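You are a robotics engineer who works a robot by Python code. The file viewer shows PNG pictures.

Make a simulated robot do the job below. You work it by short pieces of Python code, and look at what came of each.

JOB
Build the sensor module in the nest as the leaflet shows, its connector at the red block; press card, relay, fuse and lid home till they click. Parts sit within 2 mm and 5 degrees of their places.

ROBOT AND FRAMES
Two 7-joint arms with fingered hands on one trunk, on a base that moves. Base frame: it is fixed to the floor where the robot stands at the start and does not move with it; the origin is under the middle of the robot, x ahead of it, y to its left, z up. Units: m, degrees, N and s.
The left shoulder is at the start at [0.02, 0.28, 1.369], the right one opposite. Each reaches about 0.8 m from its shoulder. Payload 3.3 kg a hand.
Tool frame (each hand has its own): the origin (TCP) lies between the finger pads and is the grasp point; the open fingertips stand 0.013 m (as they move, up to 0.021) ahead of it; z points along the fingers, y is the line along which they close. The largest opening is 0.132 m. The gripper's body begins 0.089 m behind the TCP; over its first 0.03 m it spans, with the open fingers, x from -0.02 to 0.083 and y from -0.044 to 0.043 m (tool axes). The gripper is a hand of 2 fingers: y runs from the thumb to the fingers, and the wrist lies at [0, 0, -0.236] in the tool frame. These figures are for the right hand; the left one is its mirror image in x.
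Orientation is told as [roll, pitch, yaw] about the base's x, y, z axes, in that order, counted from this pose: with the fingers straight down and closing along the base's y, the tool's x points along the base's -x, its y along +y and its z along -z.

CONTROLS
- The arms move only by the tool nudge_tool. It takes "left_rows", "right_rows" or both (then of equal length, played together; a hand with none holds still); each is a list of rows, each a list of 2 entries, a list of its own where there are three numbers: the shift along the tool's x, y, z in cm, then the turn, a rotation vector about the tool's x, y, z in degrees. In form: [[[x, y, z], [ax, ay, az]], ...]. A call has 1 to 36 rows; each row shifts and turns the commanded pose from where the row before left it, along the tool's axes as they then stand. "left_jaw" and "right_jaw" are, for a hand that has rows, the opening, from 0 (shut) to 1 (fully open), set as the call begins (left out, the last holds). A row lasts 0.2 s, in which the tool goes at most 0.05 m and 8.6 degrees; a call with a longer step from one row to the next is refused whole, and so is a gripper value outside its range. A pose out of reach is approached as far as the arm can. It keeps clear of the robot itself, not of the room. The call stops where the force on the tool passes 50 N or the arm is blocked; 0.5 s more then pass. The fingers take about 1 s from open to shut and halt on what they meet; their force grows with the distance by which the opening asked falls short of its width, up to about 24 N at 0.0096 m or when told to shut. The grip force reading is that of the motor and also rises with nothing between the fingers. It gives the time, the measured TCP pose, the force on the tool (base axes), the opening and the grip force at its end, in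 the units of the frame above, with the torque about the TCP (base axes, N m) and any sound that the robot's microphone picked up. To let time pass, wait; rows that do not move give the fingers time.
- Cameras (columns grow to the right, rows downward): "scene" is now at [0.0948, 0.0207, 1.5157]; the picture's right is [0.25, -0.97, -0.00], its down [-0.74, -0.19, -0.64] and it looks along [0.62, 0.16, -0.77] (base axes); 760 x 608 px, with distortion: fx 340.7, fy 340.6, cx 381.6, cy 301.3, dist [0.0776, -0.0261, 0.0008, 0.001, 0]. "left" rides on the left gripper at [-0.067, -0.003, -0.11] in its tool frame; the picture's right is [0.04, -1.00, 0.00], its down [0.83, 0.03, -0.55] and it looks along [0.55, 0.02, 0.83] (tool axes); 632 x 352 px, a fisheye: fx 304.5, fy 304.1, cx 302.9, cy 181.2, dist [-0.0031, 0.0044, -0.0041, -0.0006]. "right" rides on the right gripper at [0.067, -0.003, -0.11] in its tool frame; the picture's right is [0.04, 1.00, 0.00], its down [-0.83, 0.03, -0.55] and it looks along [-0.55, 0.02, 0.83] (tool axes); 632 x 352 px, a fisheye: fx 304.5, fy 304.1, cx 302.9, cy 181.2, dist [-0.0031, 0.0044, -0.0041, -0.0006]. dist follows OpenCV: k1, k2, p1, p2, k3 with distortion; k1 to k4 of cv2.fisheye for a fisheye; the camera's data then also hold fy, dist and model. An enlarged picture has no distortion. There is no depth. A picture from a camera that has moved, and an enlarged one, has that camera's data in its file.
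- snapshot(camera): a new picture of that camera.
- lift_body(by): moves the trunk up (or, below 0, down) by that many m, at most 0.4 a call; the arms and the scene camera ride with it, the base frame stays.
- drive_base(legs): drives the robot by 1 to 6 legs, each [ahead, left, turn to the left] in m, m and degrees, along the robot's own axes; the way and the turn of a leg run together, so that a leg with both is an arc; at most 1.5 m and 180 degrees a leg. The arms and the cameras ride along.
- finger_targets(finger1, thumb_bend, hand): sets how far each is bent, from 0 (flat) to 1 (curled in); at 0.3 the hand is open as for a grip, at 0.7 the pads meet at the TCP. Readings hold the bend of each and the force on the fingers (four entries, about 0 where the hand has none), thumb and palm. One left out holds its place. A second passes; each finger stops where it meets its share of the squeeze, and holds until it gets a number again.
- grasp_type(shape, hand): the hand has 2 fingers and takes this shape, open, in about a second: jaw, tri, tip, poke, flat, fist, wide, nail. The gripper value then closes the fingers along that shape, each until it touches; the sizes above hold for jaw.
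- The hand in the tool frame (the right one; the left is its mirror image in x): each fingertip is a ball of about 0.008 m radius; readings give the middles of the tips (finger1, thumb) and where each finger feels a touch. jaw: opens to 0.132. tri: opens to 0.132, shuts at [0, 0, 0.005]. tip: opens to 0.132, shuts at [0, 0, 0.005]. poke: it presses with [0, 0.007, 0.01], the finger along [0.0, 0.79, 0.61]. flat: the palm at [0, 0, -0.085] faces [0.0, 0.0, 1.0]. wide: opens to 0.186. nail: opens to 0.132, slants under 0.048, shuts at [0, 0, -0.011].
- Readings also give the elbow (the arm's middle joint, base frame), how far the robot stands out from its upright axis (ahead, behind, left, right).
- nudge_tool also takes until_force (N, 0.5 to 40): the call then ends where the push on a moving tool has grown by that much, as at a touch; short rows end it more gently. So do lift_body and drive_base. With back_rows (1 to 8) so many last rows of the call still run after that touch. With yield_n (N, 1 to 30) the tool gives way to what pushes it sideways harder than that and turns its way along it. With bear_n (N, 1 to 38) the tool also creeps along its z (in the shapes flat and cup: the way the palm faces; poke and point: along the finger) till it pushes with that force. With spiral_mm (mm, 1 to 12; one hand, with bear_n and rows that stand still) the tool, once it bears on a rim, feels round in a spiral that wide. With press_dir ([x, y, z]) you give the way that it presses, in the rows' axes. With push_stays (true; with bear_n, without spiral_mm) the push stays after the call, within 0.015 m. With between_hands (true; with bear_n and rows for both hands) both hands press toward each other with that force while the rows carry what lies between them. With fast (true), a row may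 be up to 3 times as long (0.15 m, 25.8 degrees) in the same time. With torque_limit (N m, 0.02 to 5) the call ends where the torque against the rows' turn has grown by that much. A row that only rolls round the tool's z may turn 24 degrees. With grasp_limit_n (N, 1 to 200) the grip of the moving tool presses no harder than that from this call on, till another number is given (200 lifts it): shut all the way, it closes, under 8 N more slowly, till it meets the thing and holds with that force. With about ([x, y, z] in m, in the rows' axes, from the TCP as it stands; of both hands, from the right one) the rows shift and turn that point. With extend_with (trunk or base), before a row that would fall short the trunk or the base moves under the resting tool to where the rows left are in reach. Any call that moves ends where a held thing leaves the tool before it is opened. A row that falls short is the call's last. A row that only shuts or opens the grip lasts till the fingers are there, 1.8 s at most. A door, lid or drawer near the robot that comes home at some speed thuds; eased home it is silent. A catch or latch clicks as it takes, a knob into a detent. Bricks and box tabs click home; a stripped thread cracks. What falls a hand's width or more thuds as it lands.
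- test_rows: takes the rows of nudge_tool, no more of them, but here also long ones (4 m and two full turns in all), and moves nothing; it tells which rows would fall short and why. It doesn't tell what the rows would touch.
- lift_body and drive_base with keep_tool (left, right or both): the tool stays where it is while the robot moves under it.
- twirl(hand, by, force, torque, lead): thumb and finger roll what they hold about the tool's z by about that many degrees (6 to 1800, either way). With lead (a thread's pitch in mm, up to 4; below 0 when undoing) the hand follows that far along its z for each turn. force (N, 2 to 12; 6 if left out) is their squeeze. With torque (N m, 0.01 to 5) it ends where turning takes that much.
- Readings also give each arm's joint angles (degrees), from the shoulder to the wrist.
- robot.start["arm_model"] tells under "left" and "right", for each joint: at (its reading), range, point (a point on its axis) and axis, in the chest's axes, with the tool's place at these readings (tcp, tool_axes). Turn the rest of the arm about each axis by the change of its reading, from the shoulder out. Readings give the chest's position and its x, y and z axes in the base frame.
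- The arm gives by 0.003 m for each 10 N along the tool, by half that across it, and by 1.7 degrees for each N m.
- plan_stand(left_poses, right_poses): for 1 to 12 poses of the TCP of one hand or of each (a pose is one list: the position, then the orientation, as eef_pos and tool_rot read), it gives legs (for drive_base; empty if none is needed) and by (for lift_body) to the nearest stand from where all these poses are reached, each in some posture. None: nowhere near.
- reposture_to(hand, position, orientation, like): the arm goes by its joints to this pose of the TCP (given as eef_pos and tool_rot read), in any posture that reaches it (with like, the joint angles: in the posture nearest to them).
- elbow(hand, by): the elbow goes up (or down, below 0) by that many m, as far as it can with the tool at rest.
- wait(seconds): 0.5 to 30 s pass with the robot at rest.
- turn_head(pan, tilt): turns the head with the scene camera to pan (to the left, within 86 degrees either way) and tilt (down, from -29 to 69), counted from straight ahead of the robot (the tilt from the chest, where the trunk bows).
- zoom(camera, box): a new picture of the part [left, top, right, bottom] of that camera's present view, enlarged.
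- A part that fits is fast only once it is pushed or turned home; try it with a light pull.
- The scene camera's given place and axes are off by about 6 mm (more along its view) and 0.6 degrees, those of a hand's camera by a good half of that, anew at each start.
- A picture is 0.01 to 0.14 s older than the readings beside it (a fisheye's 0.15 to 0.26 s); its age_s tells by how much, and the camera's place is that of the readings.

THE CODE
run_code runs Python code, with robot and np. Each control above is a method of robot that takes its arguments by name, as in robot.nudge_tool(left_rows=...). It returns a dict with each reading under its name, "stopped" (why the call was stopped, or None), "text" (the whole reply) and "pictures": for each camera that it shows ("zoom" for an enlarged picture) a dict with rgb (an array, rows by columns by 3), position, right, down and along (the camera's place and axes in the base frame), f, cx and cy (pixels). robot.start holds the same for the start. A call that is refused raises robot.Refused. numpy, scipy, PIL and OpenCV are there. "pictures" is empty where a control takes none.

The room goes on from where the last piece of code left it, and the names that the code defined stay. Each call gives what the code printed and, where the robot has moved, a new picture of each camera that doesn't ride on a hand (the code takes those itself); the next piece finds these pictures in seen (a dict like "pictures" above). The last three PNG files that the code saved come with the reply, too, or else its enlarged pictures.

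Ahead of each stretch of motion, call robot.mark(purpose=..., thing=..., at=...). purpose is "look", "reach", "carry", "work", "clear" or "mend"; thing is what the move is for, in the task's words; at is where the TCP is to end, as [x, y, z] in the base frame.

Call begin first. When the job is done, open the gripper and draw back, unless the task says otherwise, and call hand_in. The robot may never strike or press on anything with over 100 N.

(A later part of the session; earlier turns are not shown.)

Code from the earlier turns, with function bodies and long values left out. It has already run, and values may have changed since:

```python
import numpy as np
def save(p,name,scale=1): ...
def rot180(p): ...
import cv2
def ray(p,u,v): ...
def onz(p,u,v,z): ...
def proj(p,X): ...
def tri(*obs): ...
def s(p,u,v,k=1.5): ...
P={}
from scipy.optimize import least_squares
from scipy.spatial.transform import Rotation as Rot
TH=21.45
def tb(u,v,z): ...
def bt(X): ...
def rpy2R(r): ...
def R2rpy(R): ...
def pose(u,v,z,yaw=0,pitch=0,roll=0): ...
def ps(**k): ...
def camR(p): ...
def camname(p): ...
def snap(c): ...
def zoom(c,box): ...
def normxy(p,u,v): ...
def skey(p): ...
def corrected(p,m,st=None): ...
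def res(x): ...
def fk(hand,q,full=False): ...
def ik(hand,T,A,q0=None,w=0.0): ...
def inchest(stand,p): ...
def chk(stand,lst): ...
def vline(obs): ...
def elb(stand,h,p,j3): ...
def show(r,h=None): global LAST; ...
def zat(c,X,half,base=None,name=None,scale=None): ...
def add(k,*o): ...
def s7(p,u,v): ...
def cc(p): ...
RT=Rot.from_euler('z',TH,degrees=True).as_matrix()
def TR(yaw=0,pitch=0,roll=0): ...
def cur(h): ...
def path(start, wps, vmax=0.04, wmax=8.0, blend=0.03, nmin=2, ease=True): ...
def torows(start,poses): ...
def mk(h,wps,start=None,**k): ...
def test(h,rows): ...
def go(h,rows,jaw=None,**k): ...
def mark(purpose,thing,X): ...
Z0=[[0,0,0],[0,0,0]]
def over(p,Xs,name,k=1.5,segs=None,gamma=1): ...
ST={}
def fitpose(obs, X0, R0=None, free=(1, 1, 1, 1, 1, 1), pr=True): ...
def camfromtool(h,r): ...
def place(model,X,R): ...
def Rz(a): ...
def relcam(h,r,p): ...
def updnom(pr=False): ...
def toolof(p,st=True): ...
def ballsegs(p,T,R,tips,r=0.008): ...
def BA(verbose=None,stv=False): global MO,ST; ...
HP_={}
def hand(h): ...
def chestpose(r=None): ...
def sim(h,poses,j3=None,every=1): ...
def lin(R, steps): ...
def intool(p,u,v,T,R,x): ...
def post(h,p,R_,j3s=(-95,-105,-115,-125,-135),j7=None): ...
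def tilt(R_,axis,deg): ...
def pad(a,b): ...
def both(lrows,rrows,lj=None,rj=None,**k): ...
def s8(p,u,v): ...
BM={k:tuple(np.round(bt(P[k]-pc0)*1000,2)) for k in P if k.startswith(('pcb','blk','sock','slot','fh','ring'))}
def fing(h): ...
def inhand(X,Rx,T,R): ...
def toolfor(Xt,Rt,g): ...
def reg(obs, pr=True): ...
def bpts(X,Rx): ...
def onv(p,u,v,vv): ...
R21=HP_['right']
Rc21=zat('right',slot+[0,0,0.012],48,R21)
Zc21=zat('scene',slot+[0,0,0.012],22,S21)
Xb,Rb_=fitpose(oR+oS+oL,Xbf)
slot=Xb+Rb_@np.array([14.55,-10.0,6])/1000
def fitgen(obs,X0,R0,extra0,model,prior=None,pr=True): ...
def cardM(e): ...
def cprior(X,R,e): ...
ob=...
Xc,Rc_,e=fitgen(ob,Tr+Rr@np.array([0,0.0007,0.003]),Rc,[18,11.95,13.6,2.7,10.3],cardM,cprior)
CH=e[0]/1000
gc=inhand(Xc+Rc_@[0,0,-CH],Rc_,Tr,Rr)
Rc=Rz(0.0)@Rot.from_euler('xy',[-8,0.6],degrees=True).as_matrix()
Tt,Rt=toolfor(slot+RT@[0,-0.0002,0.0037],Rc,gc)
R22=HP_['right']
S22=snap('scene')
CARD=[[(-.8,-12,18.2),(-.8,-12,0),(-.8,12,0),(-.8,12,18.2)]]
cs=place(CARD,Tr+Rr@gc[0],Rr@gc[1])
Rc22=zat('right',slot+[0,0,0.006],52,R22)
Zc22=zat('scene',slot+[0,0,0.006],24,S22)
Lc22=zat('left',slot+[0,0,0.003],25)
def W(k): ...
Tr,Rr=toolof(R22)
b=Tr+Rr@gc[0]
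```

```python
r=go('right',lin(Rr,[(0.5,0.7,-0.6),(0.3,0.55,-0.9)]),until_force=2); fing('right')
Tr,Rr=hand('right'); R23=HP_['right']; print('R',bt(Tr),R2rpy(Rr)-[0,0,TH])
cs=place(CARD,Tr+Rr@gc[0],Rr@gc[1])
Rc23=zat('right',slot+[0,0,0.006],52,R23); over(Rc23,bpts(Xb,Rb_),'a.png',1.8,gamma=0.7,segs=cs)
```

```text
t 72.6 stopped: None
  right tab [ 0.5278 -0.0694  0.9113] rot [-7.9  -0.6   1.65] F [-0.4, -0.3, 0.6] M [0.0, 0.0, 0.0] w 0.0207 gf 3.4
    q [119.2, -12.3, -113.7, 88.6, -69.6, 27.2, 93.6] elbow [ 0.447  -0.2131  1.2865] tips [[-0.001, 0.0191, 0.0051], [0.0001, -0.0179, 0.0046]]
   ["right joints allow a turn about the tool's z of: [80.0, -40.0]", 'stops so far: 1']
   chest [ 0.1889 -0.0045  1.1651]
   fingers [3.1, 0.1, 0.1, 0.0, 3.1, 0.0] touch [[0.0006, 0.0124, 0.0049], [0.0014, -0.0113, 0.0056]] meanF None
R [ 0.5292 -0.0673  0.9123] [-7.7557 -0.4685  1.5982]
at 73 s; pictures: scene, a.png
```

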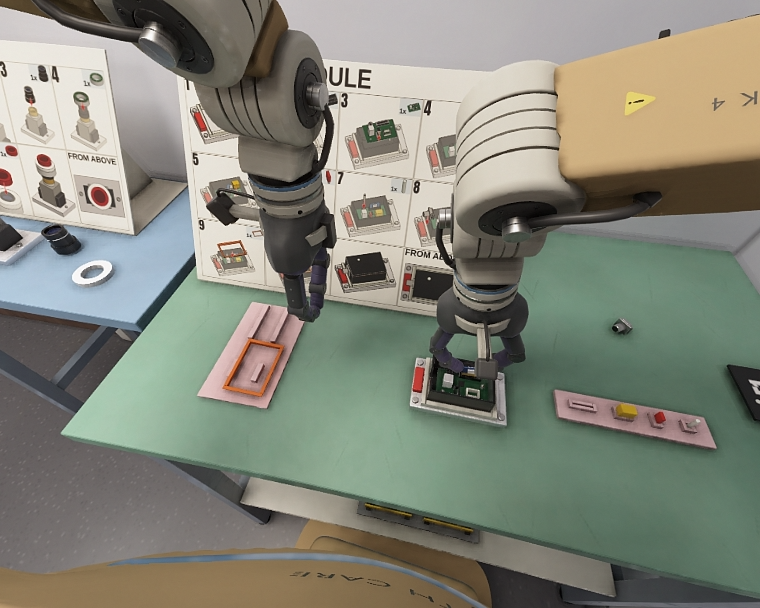

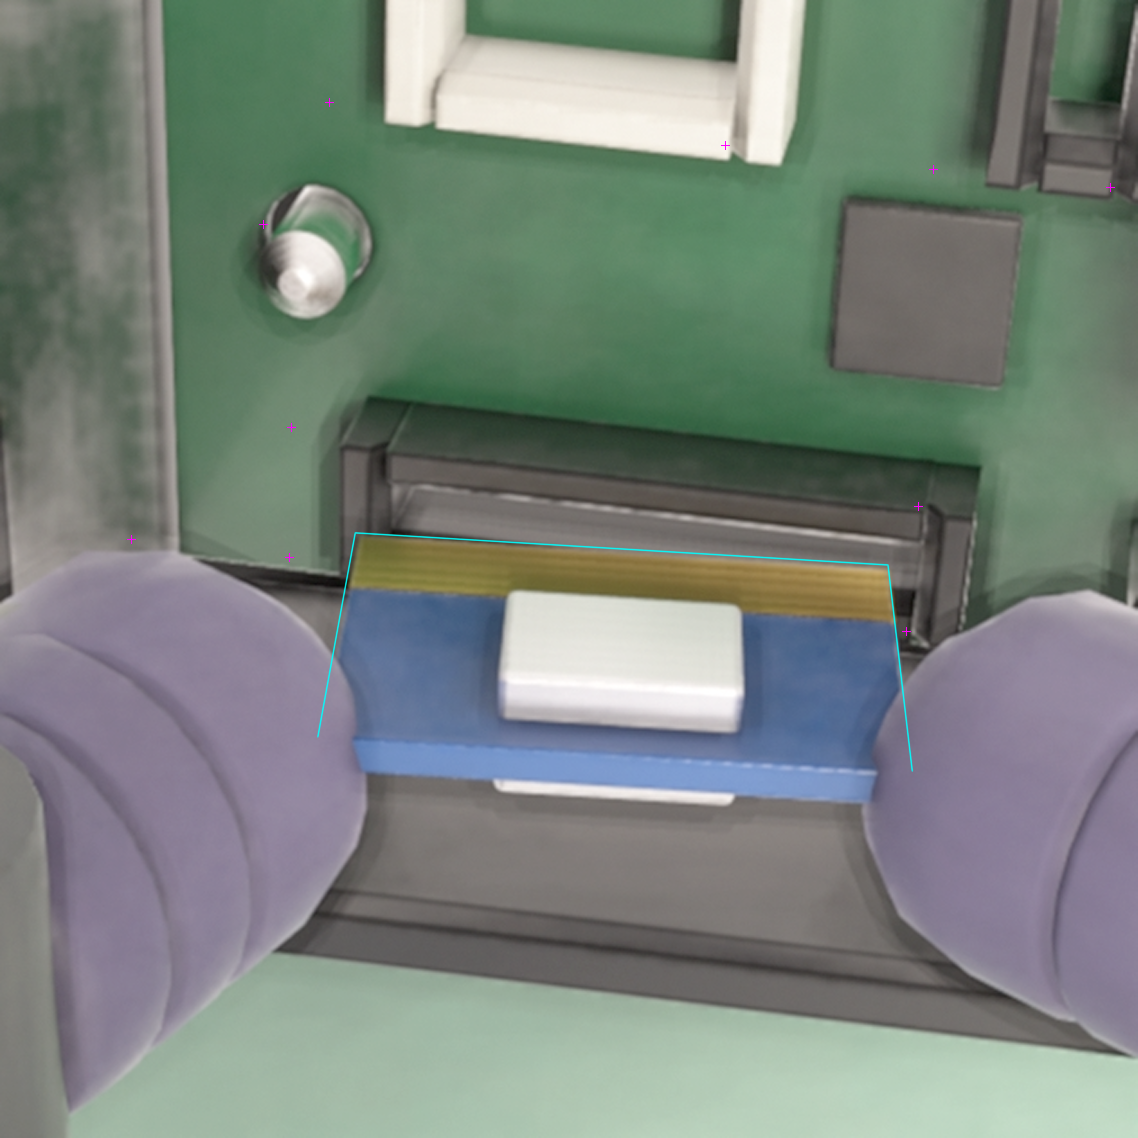

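```python
def Kof(p): return np.array([[p['f'],0,p['cx']],[0,p['f'],p['cy']],[0,0,1.]])
def match(new,ref,X,half_mm=2.2,search_mm=4.0):
    a,b=cc(new),cc(ref); X=np.array(X); L=np.linalg.norm(X-a['position']); ppm=new['f']/L/1000
    h=int(max(10,half_mm*ppm)); sr=int(max(8,search_mm*ppm)); u0,v0=proj(a,X)[0]
    cs_=[(u0+dx,v0+dy) for dx,dy in((-h,-h),(h,-h),(h,h),(-h,h))]
    src=np.float32([proj(b,onz(a,u,v,X[2]))[0] for u,v in cs_]); Hh,Ww=ref['rgb'].shape[:2]
    if src.min()<0 or src[:,0].max()>Ww-1 or src[:,1].max()>Hh-1: return None
    M=cv2.getPerspectiveTransform(src,np.float32([[0,0],[2*h,0],[2*h,2*h],[0,2*h]]))
    gm=lambda im:cv2.GaussianBlur(np.sqrt(im.astype(np.float32)),(0,0),1.0)
    t=cv2.warpPerspective(gm(ref['rgb']),M,(2*h+1,2*h+1)); im=gm(new['rgb']); Hh,Ww=im.shape[:2]
    x0,y0=int(max(0,u0-h-sr)),int(max(0,v0-h-sr)); x1,y1=int(min(Ww,u0+h+sr+1)),int(min(Hh,v0+h+sr+1))
    if x1-x0<2*h+4 or y1-y0<2*h+4: return None
    c=cv2.matchTemplate(im[y0:y1,x0:x1],t,cv2.TM_CCOEFF_NORMED); j,i=np.unravel_index(c.argmax(),c.shape)
    if i in(0,c.shape[1]-1) or j in(0,c.shape[0]-1): return None
    dx=0.5*(c[j,i-1]-c[j,i+1])/(c[j,i-1]-2*c[j,i]+c[j,i+1]); dy=0.5*(c[j-1,i]-c[j+1,i])/(c[j-1,i]-2*c[j,i]+c[j+1,i])
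    return x0+i+dx+h,y0+j+dy+h,c[j,i]
def autoreg(pairs,Xs,thr=0.8,pr=True):
    if isinstance(pairs,tuple): pairs=[pairs]
    for it in range(2):
        obs=[]
        for new,ref in pairs:
            for X in Xs:
                m=match(new,ref,X,search_mm=4.0 if it==0 else 1.0)
                if m and m[2]>thr: obs.append((np.array(X),new,m[0],m[1]))
        if len(obs)<4: print('autoreg: too few',len(obs)); return False
        while True:
            reg(obs,False); e=np.array([np.linalg.norm(proj(cc(p),X)[0]-[u,v])*np.linalg.norm(X-p['position'])/p['f']*1000 for X,p,u,v in obs])
            if e.max()<0.3 or len(obs)<=4: break
            obs.pop(int(e.argmax()))
    if pr: print('autoreg',new['cam'],len(obs),'pts rms',round(float(np.sqrt((e**2).mean())),3),np.round(bt(ST[skey(new)][:3])*1000,2),np.round(ST[skey(new)][3:]*1000,1))
    return True
BM.update({'chip1':(-2.6,-2.6,1.2),'chip2':(4.6,-2.6,1.2),'chip3':(4.6,4.8,1.2),'chip4':(-2.6,4.8,1.2)})
def fixed(): return [W(k) for k in BM if not k.startswith('pcb h')]+[P[k] for k in P if k.startswith(('screw','wall'))]
autoreg((Rc23,Rc22),fixed())
Tr,Rr=toolof(R23); b=Tr+Rr@gc[0]; print('tool',bt(Tr)*1000,'bottom - slot',bt(b-slot)*1000, Rot.from_matrix(RT.T@Rr@gc[1]).as_euler('xyz',degrees=True))
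over(Rc23,bpts(Xb,Rb_),'a.png',1.3,gamma=0.7)
```

```text
autoreg right 10 pts rms 0.031 [-0.34 -2.35 -0.28] [-0.7 -0.1 -0.4]
tool [528.794  -69.7698 911.9715] bottom - slot [ 0.308  -1.0837  1.5008] [-8.0589  0.7553 -0.3412]
at 73 s; pictures: a.png
```

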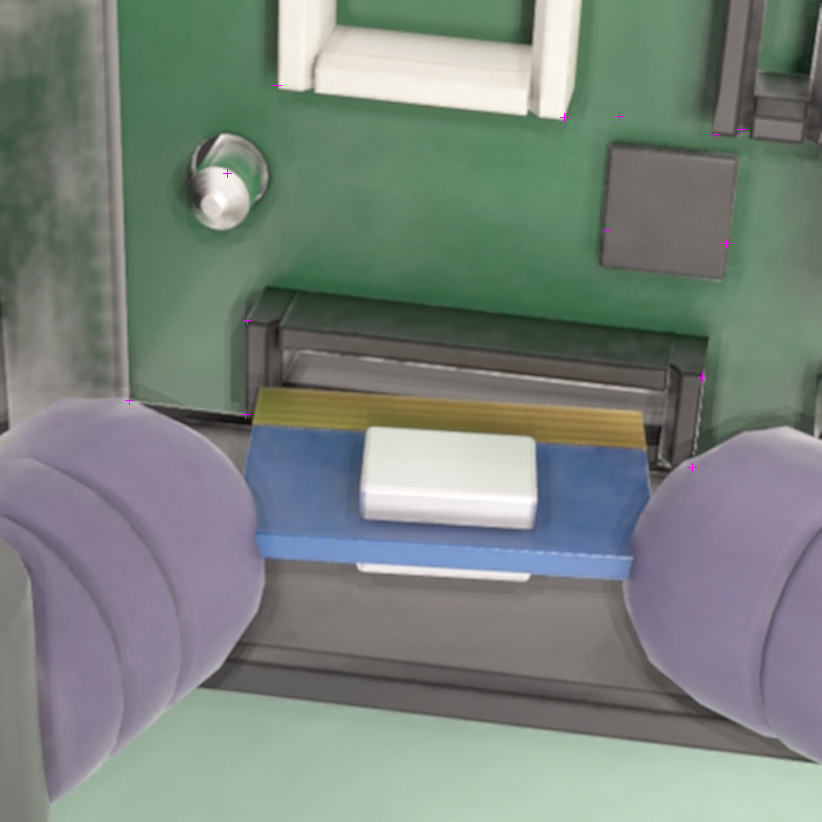

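```python
r=go('right',lin(Rr,[(-0.4,0.6,0),(-0.1,0.3,-0.5),(0,0,-0.9),(0,0,-0.9),(0,0,-0.8),(0,0,-0.7)]),until_force=2); fing('right')
Tr,Rr=hand('right'); R24=HP_['right']
Rc24=zat('right',slot+[0,0,0.006],52,R24); autoreg((Rc24,Rc23),fixed())
Tr,Rr=toolof(R24); b=Tr+Rr@gc[0]; print('tool',bt(Tr)*1000,'bottom - slot',bt(b-slot)*1000, Rot.from_matrix(RT.T@Rr@gc[1]).as_euler('xyz',degrees=True))
cs=place(CARD,Tr+Rr@gc[0],Rr@gc[1]); over(Rc24,bpts(Xb,Rb_),'a.png',1.8,gamma=0.7,segs=cs)
Zc24=zat('scene',slot+[0,-0.008,0.008],30); over(Zc24,[],'b.png',gamma=0.7)
```

```text
t 74.0 stopped: None
  right tab [ 0.5282 -0.0684  0.908 ] rot [-7.9  -0.6   1.65] F [-0.4, -0.2, -0.7] M [0.01, 0.0, 0.0] w 0.0207 gf 2.3
    q [118.8, -12.5, -113.8, 88.4, -69.5, 26.9, 93.7] elbow [ 0.4471 -0.2078  1.2796] tips [[-0.001, 0.0191, 0.0051], [0.0001, -0.0179, 0.0046]]
   ["right joints allow a turn about the tool's z of: [80.0, -30.0]", 'stops so far: 1']
   chest [ 0.1889 -0.0045  1.1651]
   fingers [3.1, 0.0, 0.0, 0.1, 3.2, 0.1] touch [[0.0, 0.0123, 0.0049], [0.0009, -0.0111, 0.0045]] meanF None
autoreg right 9 pts rms 0.141 [ 0.45 -0.84  0.59] [ 0.1 -0.3 -1. ]
tool [528.3502 -68.3739 909.6957] bottom - slot [-0.095   0.2864 -0.7744] [-8.1326  0.6346 -0.4383]
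at 74 s; pictures: scene, a.png, b.png
```

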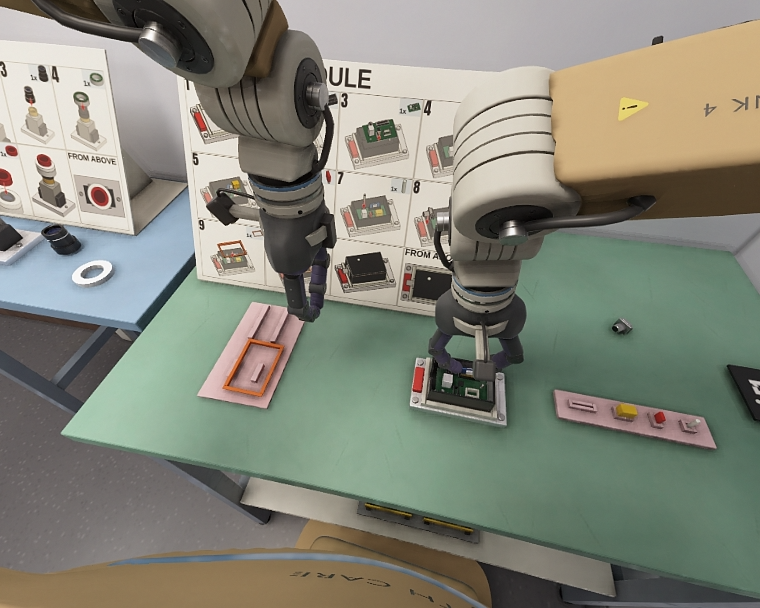

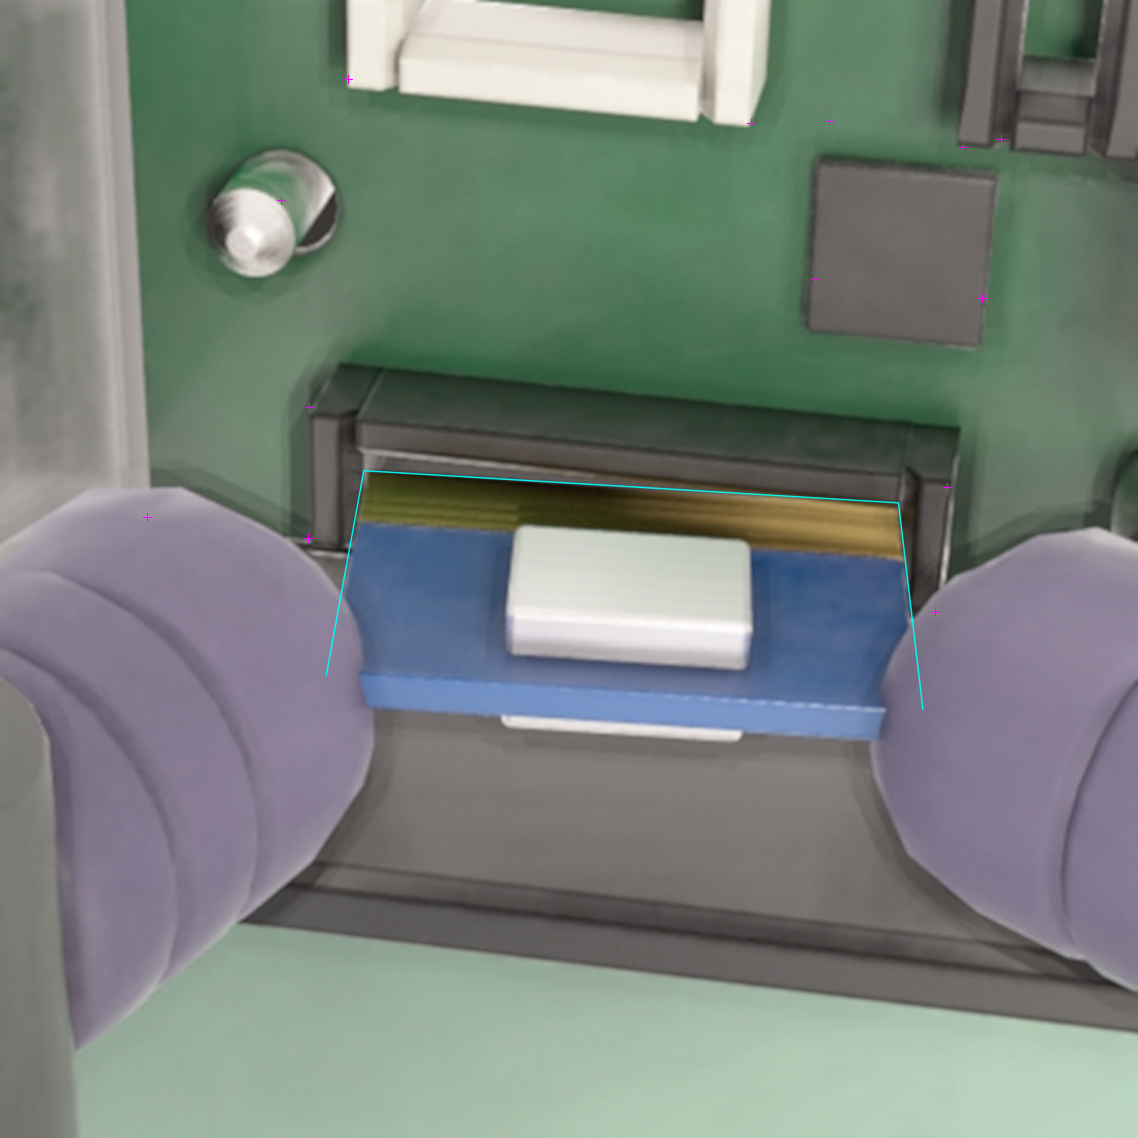

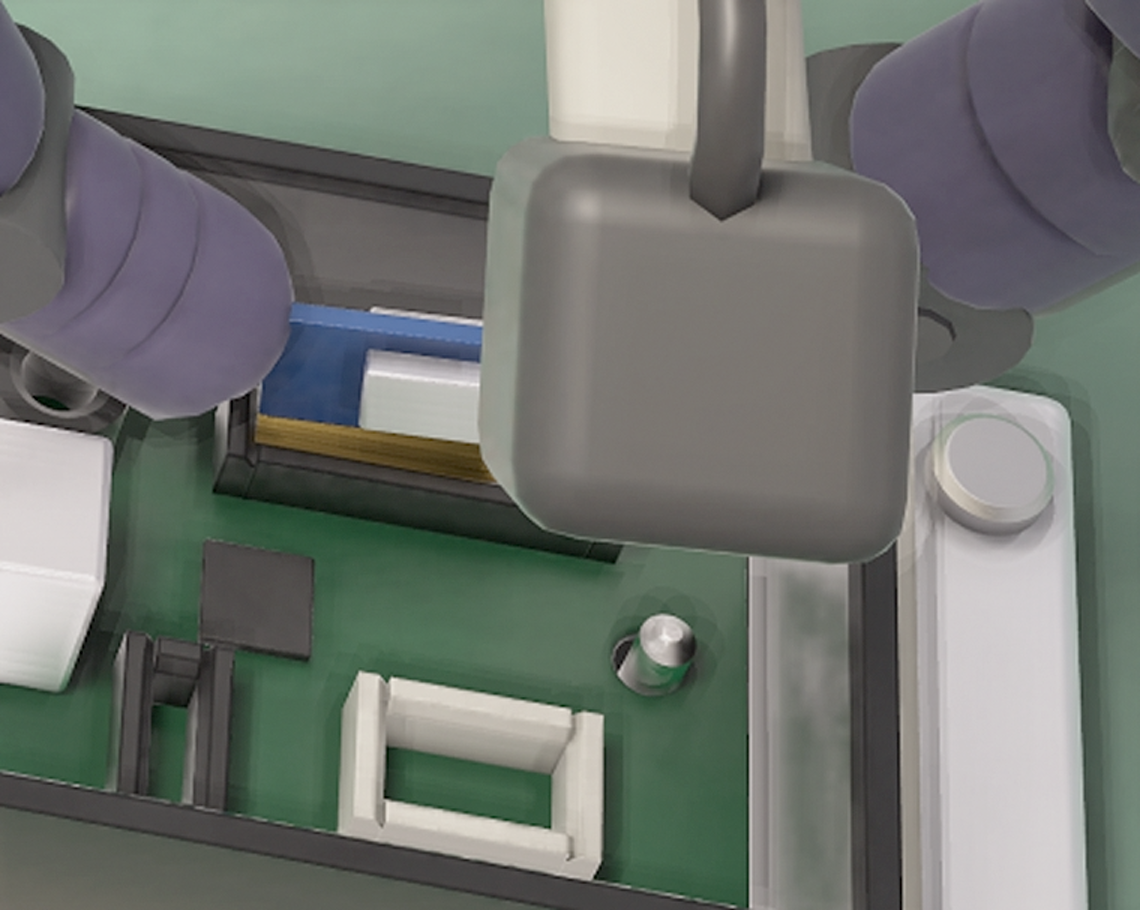

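```python
r=go('right',lin(Rr,[(0,0,-0.7),(0,0,-0.7)]),until_force=2); fing('right')
Tr,Rr=hand('right'); R25=HP_['right']
Rc25=zat('right',slot+[0,0,0.006],52,R25); autoreg((Rc25,Rc24),fixed())
Tr,Rr=toolof(R25); b=Tr+Rr@gc[0]; print('tool',bt(Tr)*1000,'bottom - slot',bt(b-slot)*1000)
cs=place(CARD,Tr+Rr@gc[0],Rr@gc[1]); over(Rc25,[],'a.png',1.3,gamma=0.7,segs=cs)
```

```text
t 74.8 stopped: None
  right tab [ 0.528  -0.0684  0.9062] rot [-7.8  -0.6   1.55] F [-0.3, -0.8, 1.1] M [-0.01, 0.0, 0.02] w 0.0212 gf 2.8
    q [118.4, -12.6, -113.9, 88.4, -69.4, 26.6, 93.8] elbow [ 0.4443 -0.2127  1.2786] tips [[-0.001, 0.0191, 0.0051], [0.0001, -0.0179, 0.0046]]
   ["right joints allow a turn about the tool's z of: [80.0, -30.0]", 'stops so far: 1']
   chest [ 0.1888 -0.0046  1.1651]
   fingers [2.8, 0.0, 0.0, 0.1, 4.1, 0.0] touch [[-0.0001, 0.0129, 0.0049], [0.0013, -0.0131, 0.0047]] meanF None
autoreg right 8 pts rms 0.163 [-0.42 -1.94 -0.13] [-0.3 -0.1 -1.1]
tool [528.0617 -68.3074 906.9622] bottom - slot [-0.4163  0.3625 -3.5072]
at 75 s; pictures: scene, a.png
```

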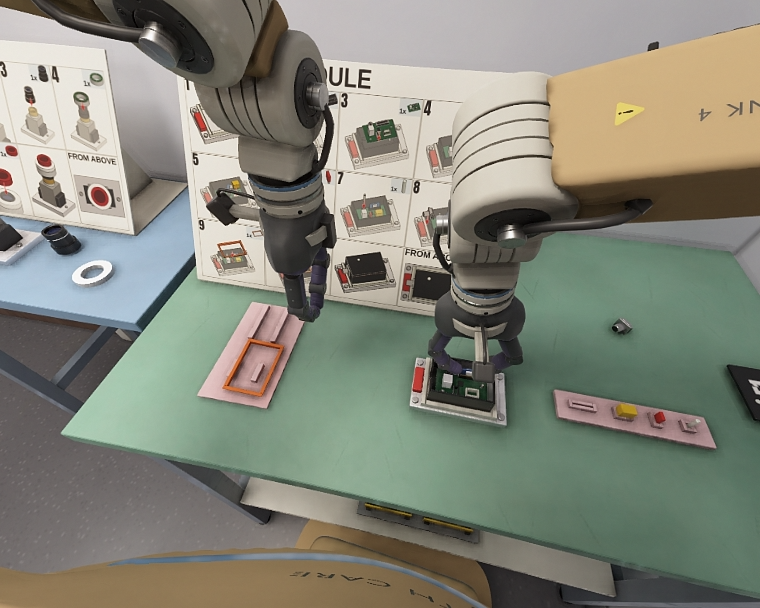

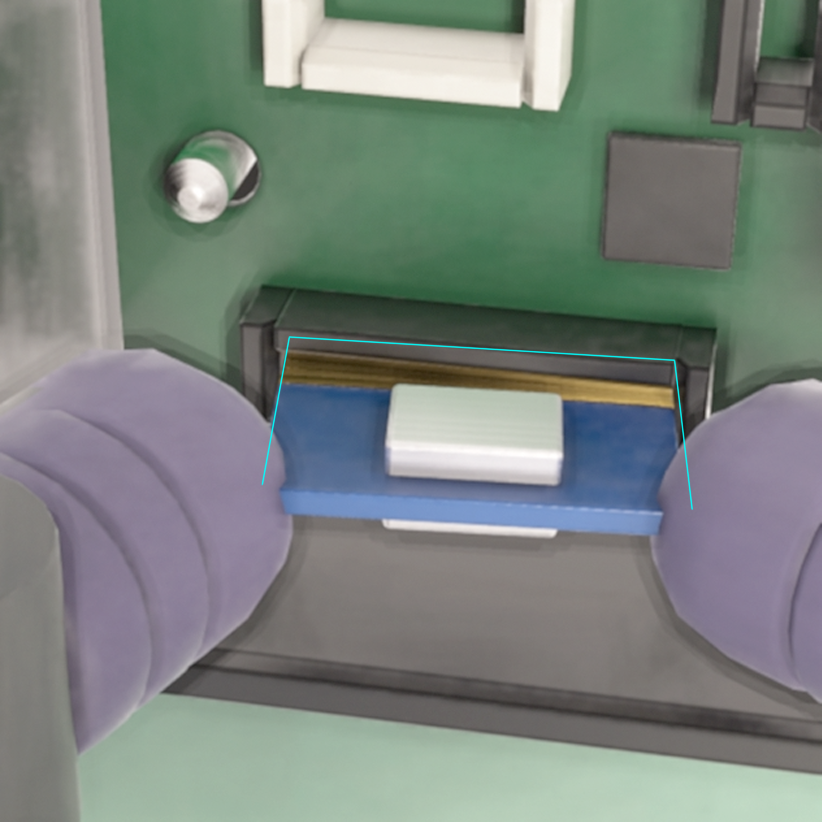

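```python
piv=b+RT@[0,0.012,-0.0017]
Q=Rot.from_rotvec(RT@[np.radians(-2),0,0]).as_matrix()
Tt,Rt=piv+Q@(Tr-piv)+[0,0,0.0017],Q@Rr
r=go('right',mk('right',[(Tt,Rt)],start=(Tr,Rr),vmax=0.003,ease=False)); fing('right')
Tr,Rr=hand('right'); R26=HP_['right']
Rc26=zat('right',slot+[0,0,0.006],52,R26); autoreg((Rc26,Rc25),fixed())
Tr,Rr=toolof(R26); b=Tr+Rr@gc[0]; print('tool',bt(Tr)*1000,'bottom - slot',bt(b-slot)*1000)
cs=place(CARD,Tr+Rr@gc[0],Rr@gc[1]); over(Rc26,[],'a.png',1.3,gamma=0.7,segs=cs)
```

```text
t 76.1 stopped: None
  right tab [ 0.5278 -0.0676  0.9076] rot [-9.8  -0.6   1.65] F [-0.3, -1.1, 0.7] M [0.0, 0.0, 0.0] w 0.021 gf 3.3
    q [117.7, -14.6, -113.1, 85.5, -72.9, 27.0, 92.1] elbow [ 0.447  -0.2041  1.2724] tips [[-0.001, 0.0191, 0.0051], [0.0001, -0.0179, 0.0046]]
   ["right joints allow a turn about the tool's z of: [80.0, 0.0]", 'stops so far: 1']
   chest [ 0.1889 -0.0046  1.1649]
   fingers [2.6, 0.0, 0.0, 0.0, 3.3, 0.1] touch [[-0.0004, 0.0129, 0.0051], [0.0007, -0.0113, 0.0045]] meanF None
autoreg right 9 pts rms 0.119 [ 0.67 -0.59 -0.33] [ 0.1 -0.1 -0.6]
tool [528.4817 -67.5897 908.1482] bottom - slot [ 0.0578  0.3534 -2.2297]
at 76 s; pictures: scene, a.png
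```

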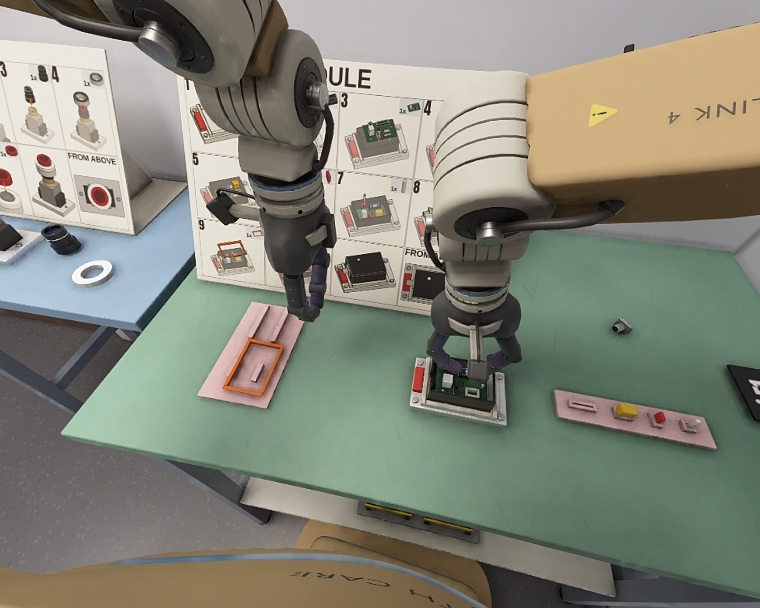

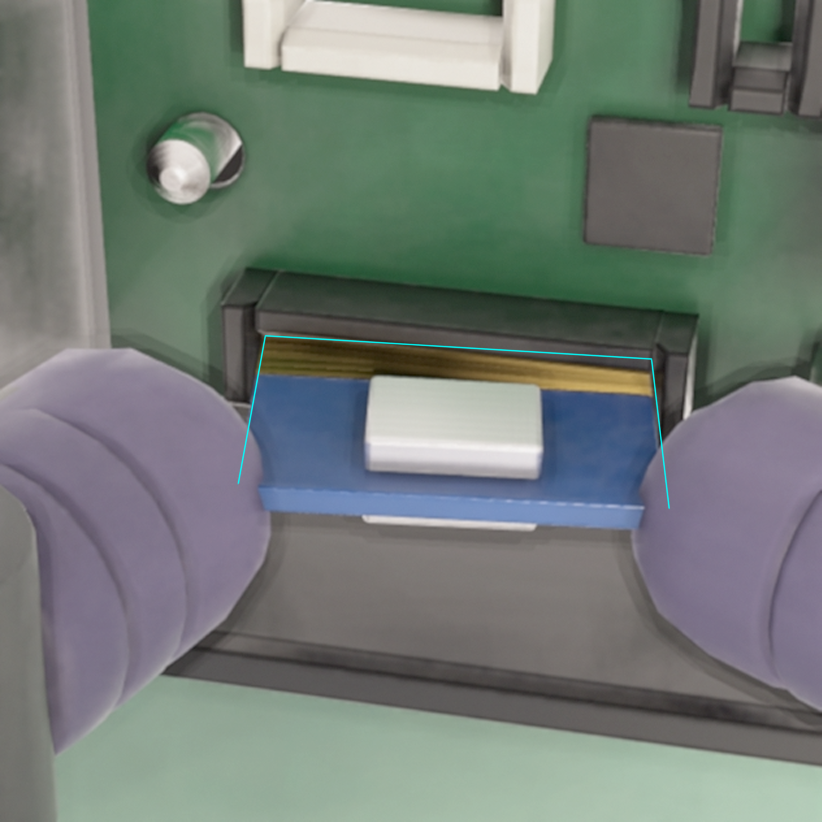

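```python
import inspect
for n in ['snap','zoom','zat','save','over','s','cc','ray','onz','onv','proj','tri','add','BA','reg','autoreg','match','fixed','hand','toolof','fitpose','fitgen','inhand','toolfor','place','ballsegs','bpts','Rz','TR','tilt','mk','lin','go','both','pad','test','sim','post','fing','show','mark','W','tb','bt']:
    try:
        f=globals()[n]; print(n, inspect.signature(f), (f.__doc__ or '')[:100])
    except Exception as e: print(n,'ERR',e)
print(Z0); print(Tr,Rr); print(bt(Tr))
print(LAST['text'] if isinstance(LAST,dict) and 'text' in LAST else LAST)
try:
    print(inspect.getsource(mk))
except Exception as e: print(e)
pr=snap('right'); pl=snap('left')
save(pr,'r.png'); save(pl,'l.png')
```

```text
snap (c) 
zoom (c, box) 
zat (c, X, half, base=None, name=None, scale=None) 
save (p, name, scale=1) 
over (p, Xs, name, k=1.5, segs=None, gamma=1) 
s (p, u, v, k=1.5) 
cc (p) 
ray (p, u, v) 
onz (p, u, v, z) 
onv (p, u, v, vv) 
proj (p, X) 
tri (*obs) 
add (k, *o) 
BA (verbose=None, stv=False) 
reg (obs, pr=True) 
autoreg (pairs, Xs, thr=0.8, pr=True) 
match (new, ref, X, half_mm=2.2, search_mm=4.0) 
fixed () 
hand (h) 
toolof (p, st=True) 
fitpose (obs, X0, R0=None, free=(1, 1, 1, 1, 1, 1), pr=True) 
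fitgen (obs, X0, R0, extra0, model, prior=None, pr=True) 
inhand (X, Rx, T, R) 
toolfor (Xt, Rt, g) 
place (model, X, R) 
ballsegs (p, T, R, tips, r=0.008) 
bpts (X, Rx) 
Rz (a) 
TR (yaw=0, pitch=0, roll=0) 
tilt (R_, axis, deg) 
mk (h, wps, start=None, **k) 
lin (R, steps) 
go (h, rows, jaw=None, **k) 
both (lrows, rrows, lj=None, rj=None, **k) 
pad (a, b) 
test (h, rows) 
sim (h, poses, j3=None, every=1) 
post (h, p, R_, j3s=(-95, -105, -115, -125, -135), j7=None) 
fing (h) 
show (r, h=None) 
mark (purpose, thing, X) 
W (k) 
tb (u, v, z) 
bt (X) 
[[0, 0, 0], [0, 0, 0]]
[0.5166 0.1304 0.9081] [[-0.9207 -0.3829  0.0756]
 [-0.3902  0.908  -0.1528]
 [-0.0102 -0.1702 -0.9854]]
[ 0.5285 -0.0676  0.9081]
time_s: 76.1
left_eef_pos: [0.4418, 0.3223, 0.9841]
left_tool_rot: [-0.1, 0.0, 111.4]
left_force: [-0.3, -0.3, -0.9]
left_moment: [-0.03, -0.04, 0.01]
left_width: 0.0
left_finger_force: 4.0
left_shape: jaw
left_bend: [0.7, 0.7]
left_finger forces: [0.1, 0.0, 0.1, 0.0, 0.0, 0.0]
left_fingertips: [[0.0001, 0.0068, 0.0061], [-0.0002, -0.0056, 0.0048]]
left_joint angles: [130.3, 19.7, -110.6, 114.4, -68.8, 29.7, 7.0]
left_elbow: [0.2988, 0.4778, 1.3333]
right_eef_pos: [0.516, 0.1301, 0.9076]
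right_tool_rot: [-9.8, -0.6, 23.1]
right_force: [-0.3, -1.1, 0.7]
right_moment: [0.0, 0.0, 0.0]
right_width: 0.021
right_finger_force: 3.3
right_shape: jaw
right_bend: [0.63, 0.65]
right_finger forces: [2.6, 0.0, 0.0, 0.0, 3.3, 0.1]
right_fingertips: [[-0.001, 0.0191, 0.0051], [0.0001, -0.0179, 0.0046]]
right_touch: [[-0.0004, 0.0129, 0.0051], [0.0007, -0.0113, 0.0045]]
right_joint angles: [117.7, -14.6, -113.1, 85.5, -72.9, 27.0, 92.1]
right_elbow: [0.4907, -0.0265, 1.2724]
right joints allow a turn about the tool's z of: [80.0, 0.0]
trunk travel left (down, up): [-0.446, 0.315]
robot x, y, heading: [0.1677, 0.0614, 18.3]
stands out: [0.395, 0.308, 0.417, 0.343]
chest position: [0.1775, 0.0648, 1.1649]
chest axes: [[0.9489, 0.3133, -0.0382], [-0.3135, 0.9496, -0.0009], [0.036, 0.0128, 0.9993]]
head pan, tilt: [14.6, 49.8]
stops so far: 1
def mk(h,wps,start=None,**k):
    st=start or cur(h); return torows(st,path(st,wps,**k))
at 76 s; pictures: r.png, l.png
```

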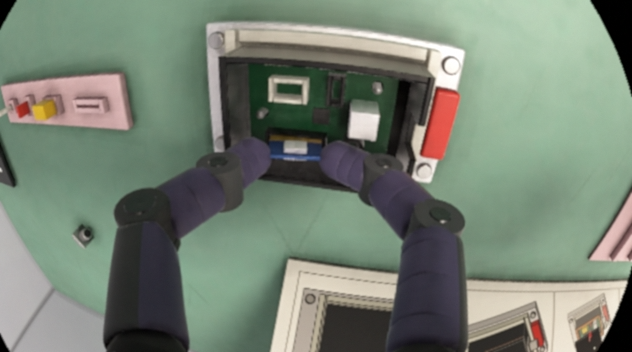

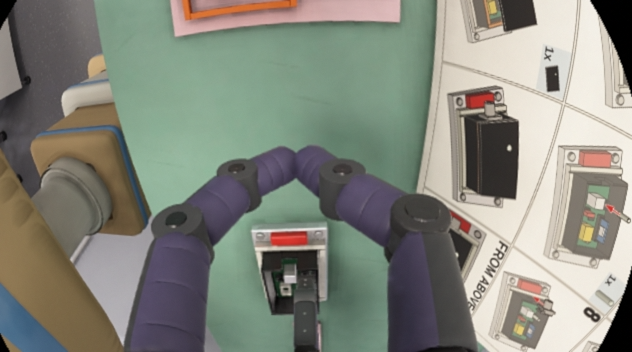

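```python
mark('clear','card',Tr)
r=go('right',[Z0],jaw=0.2); fing('right')
Rc27=zat('right',slot+[0,0,0.004],0.035,name='a.png') if False else None
```

```text
t 76.8 stopped: None
  right tab [ 0.5275 -0.0675  0.9074] rot [-9.8  -0.6   1.65] F [0.0, -0.5, 0.6] M [-0.02, 0.01, -0.01] w 0.0254 gf 0.2
    q [117.6, -14.5, -113.0, 85.7, -72.9, 26.9, 92.2] elbow [ 0.4483 -0.2008  1.2758] tips [[-0.0005, 0.021, 0.0047], [-0.0006, -0.0204, 0.0043]]
   ["right joints allow a turn about the tool's z of: [80.0, 0.0]", 'stops so far: 1']
   chest [ 0.1889 -0.0044  1.1649]
   fingers [0.4, 0.0, 0.0, 0.0, 1.0, 0.0] touch [[0.0016, 0.022, 0.0138], [0.001, -0.0233, 0.0066]] meanF [0.2, -0.29, 0.63]
at 77 s; pictures: scene
```

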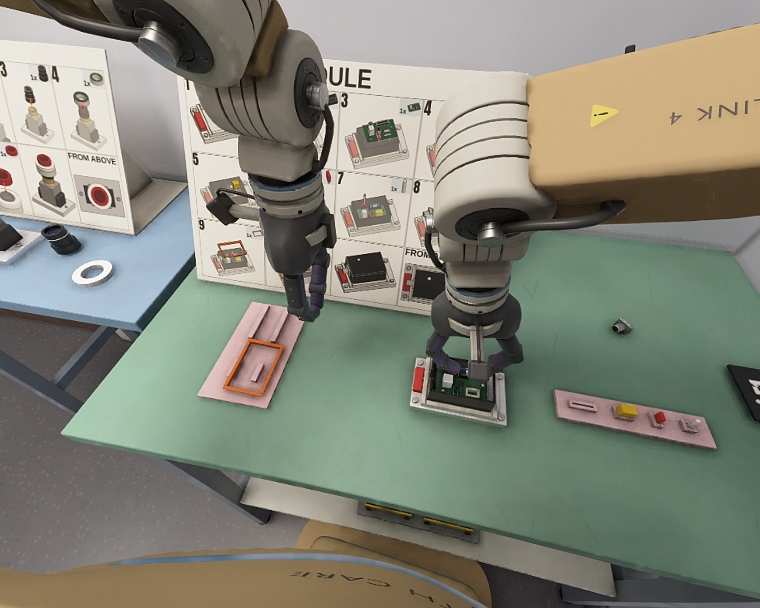

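```python
Tq,Rq=hand('right')
Rc27=zat('right',slot+np.array([0,0,0.004]),60,base=HP_['right'],name='a.png')
Lc27=zat('left',slot+np.array([0,0,0.004]),40,name='b.png')
Zc27=zat('scene',slot+np.array([0,0,0.004]),50,name='c.png')
```

```text
at 77 s; pictures: a.png, b.png, c.png
```

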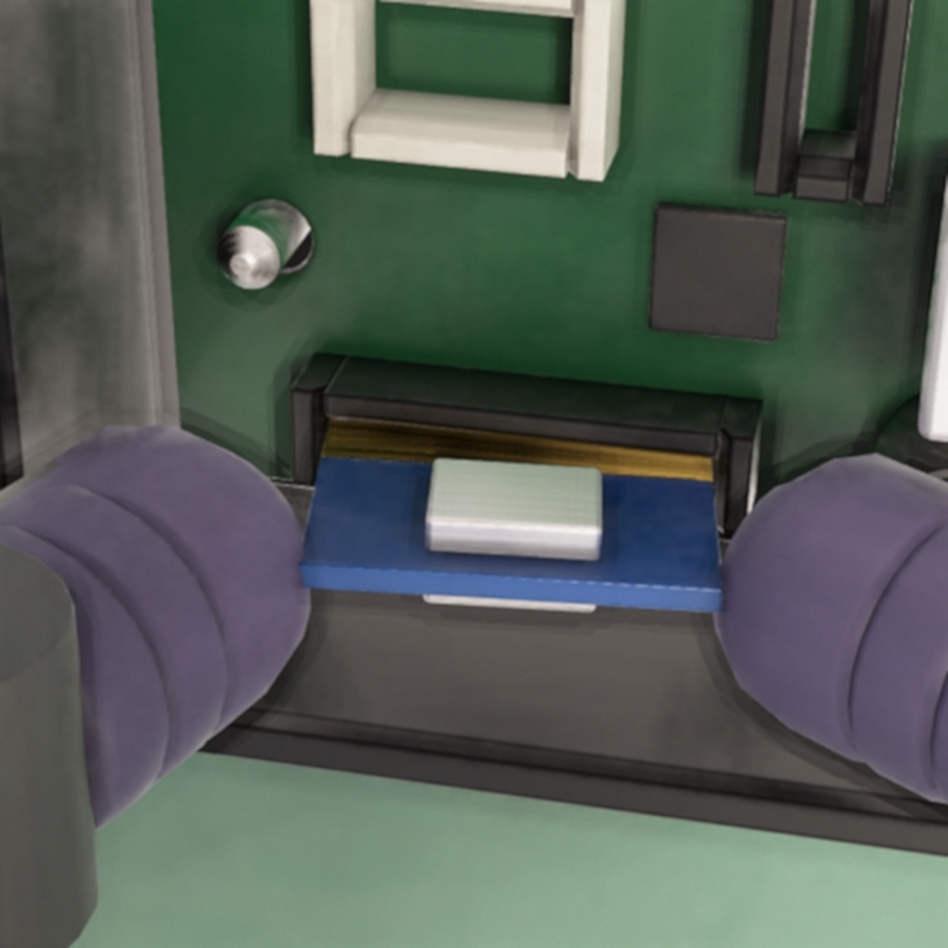

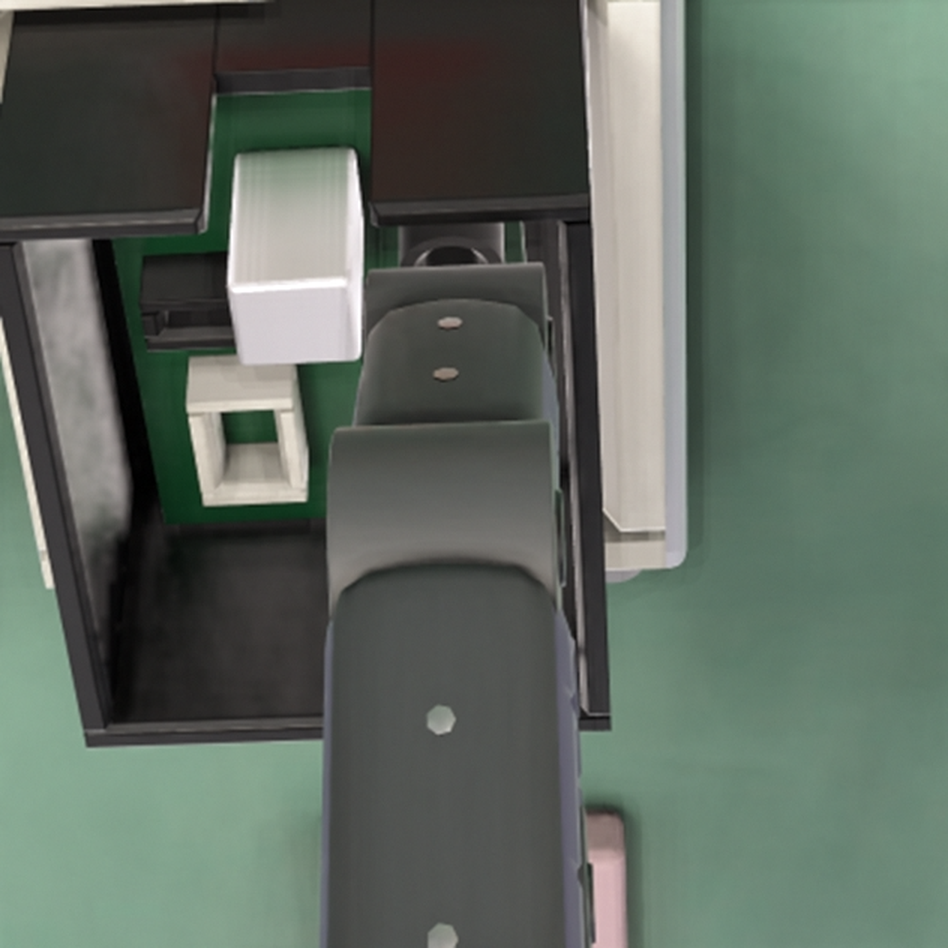

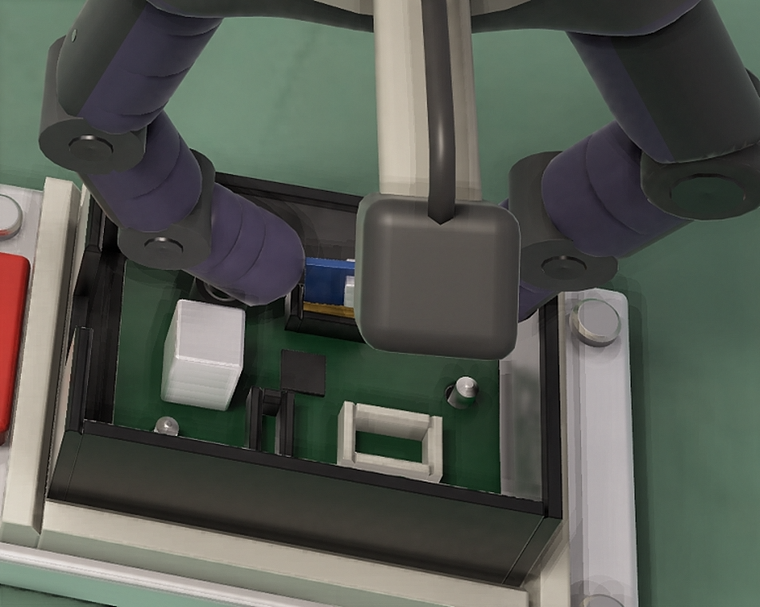

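```python
autoreg((Rc27,Rc26),fixed())
Tr,Rr=toolof(HP_['right']); print(bt(Tr)*1000, Rot.from_matrix(RT.T@Rr).as_euler('xyz',degrees=True))
print([np.round(np.array(c),1).tolist() for c in CARD])
print({k:BM[k] for k in BM})
print('slot',bt(slot)*1000)
for (u,v) in [(303,563),(303,587),(722,586),(722,611)]:
    o,d=ray(cc(Rc27),*s(Rc27,u,v)[1:]); o=bt(o); d=bt(d)
    for uu in (0.5265,0.5281): print((u,v),uu,np.round((o+d*(uu-o[0])/d[0])*1000,2))
over(Rc27,[W(k) for k in BM],'a.png')
```

```text
autoreg right 9 pts rms 0.106 [ 0.59 -1.16 -0.12] [-0.2 -0.3 -0.1]
[527.9818 -68.0181 908.2384] [-170.2233    0.5726 -178.4479]
[[[-0.8, -12.0, 18.2], [-0.8, -12.0, 0.0], [-0.8, 12.0, 0.0], [-0.8, 12.0, 18.2]]]
{'pcb FL': (np.float64(-20.8), np.float64(33.69), np.float64(0.13)), 'pcb FR': (np.float64(-20.7), np.float64(-33.89), np.float64(-0.13)), 'pcb BR': (np.float64(20.79), np.float64(-33.63), np.float64(-0.05)), 'pcb BL': (np.float64(20.71), np.float64(33.82), np.float64(0.05)), 'pcb h1': (np.float64(-13.94), np.float64(24.88), np.float64(0.19)), 'pcb h2': (np.float64(4.08), np.float64(-26.89), np.float64(0.12)), 'ring': (np.float64(14.15), np.float64(16.91), np.float64(8.91)), 'blk BL': (np.float64(4.76), np.float64(25.75), np.float64(16.96)), 'blk BR': (np.float64(4.99), np.float64(14.17), np.float64(16.77)), 'blk FR': (np.float64(-6.74), np.float64(13.9), np.float64(17.14)), 'blk FL': (np.float64(-6.69), np.float64(25.74), np.float64(16.85)), 'sock BL': (np.float64(-3.88), np.float64(-5.49), np.float64(6.13)), 'sock BR': (np.float64(-3.88), np.float64(-22.52), np.float64(6.08)), 'sock FR': (np.float64(-15.05), np.float64(-22.47), np.float64(6.22)), 'sock FL': (np.float64(-14.92), np.float64(-5.41), np.float64(6.14)), 'slot BL': (np.float64(17.74), np.float64(4.46), np.float64(6.02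)), 'slot BR': (np.float64(17.8), np.float64(-24.38), np.float64(5.87)), 'slot FL': (np.float64(11.35), np.float64(4.35), np.float64(6.41)), 'slot FR': (np.float64(11.33), np.float64(-24.29), np.float64(5.78)), 'fh FL': (np.float64(-17.85), np.float64(10.53), np.float64(6.43)), 'fh BL': (np.float64(-3.67), np.float64(10.78), np.float64(5.54)), 'fh BR': (np.float64(-3.65), np.float64(3.32), np.float64(5.64)), 'fh FR': (np.float64(-17.87), np.float64(2.97), np.float64(6.43)), 'chip1': (-2.6, -2.6, 1.2), 'chip2': (4.6, -2.6, 1.2), 'chip3': (4.6, 4.8, 1.2), 'chip4': (-2.6, 4.8, 1.2)}
slot [527.2932 -71.0751 889.1125]
(303, 563) 0.5265 [526.5  -79.62 906.96]
(303, 563) 0.5281 [528.1  -80.36 904.25]
(303, 587) 0.5265 [526.5  -78.93 909.52]
(303, 587) 0.5281 [528.1  -79.65 906.88]
(722, 586) 0.5265 [526.5  -56.4  902.94]
(722, 586) 0.5281 [528.1  -56.56 900.14]
(722, 611) 0.5265 [526.5  -56.08 905.69]
(722, 611) 0.5281 [528.1  -56.24 902.96]
at 77 s; pictures: a.png
```

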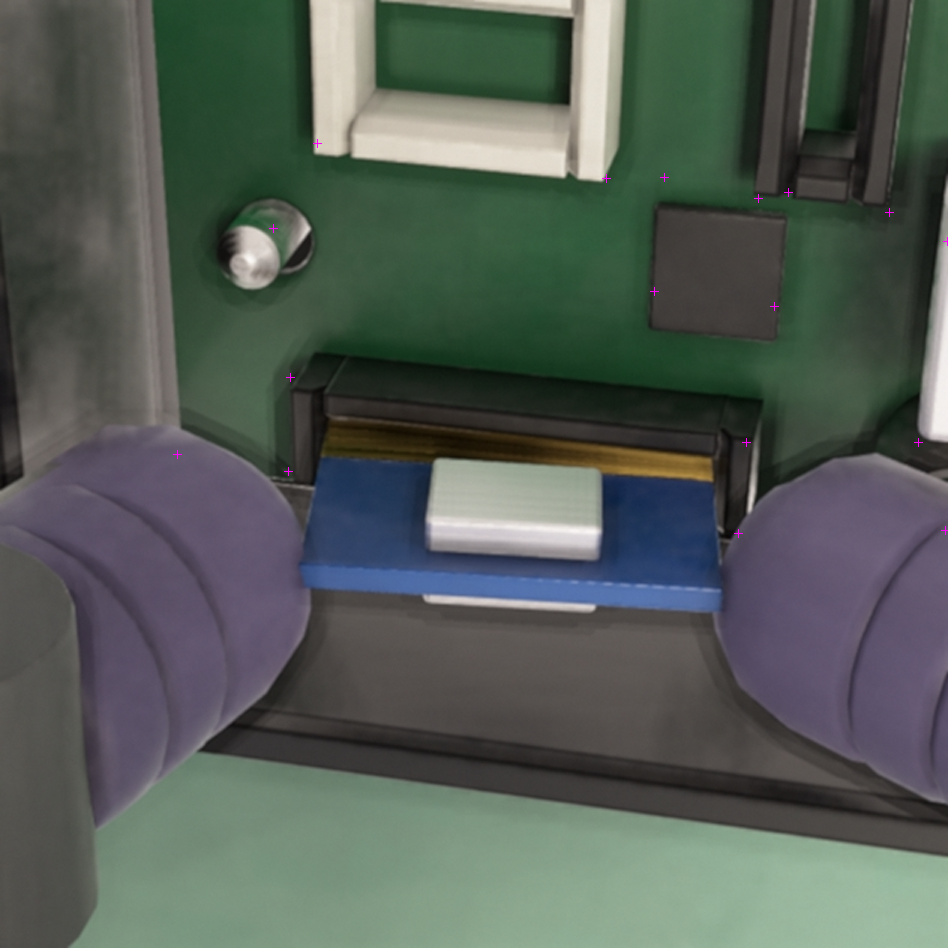

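```python
save(Rc26,'a.png',1.5)
q1=zat('right',tb(0.527,-0.083,0.893),22,base=HP_['right'],name=None)
q2=zat('right',tb(0.527,-0.058,0.893),22,base=HP_['right'],name=None)
over(q1,[],'b.png',gamma=0.6); over(q2,[],'c.png',gamma=0.6)
```

```text
at 77 s; pictures: a.png, b.png, c.png
```

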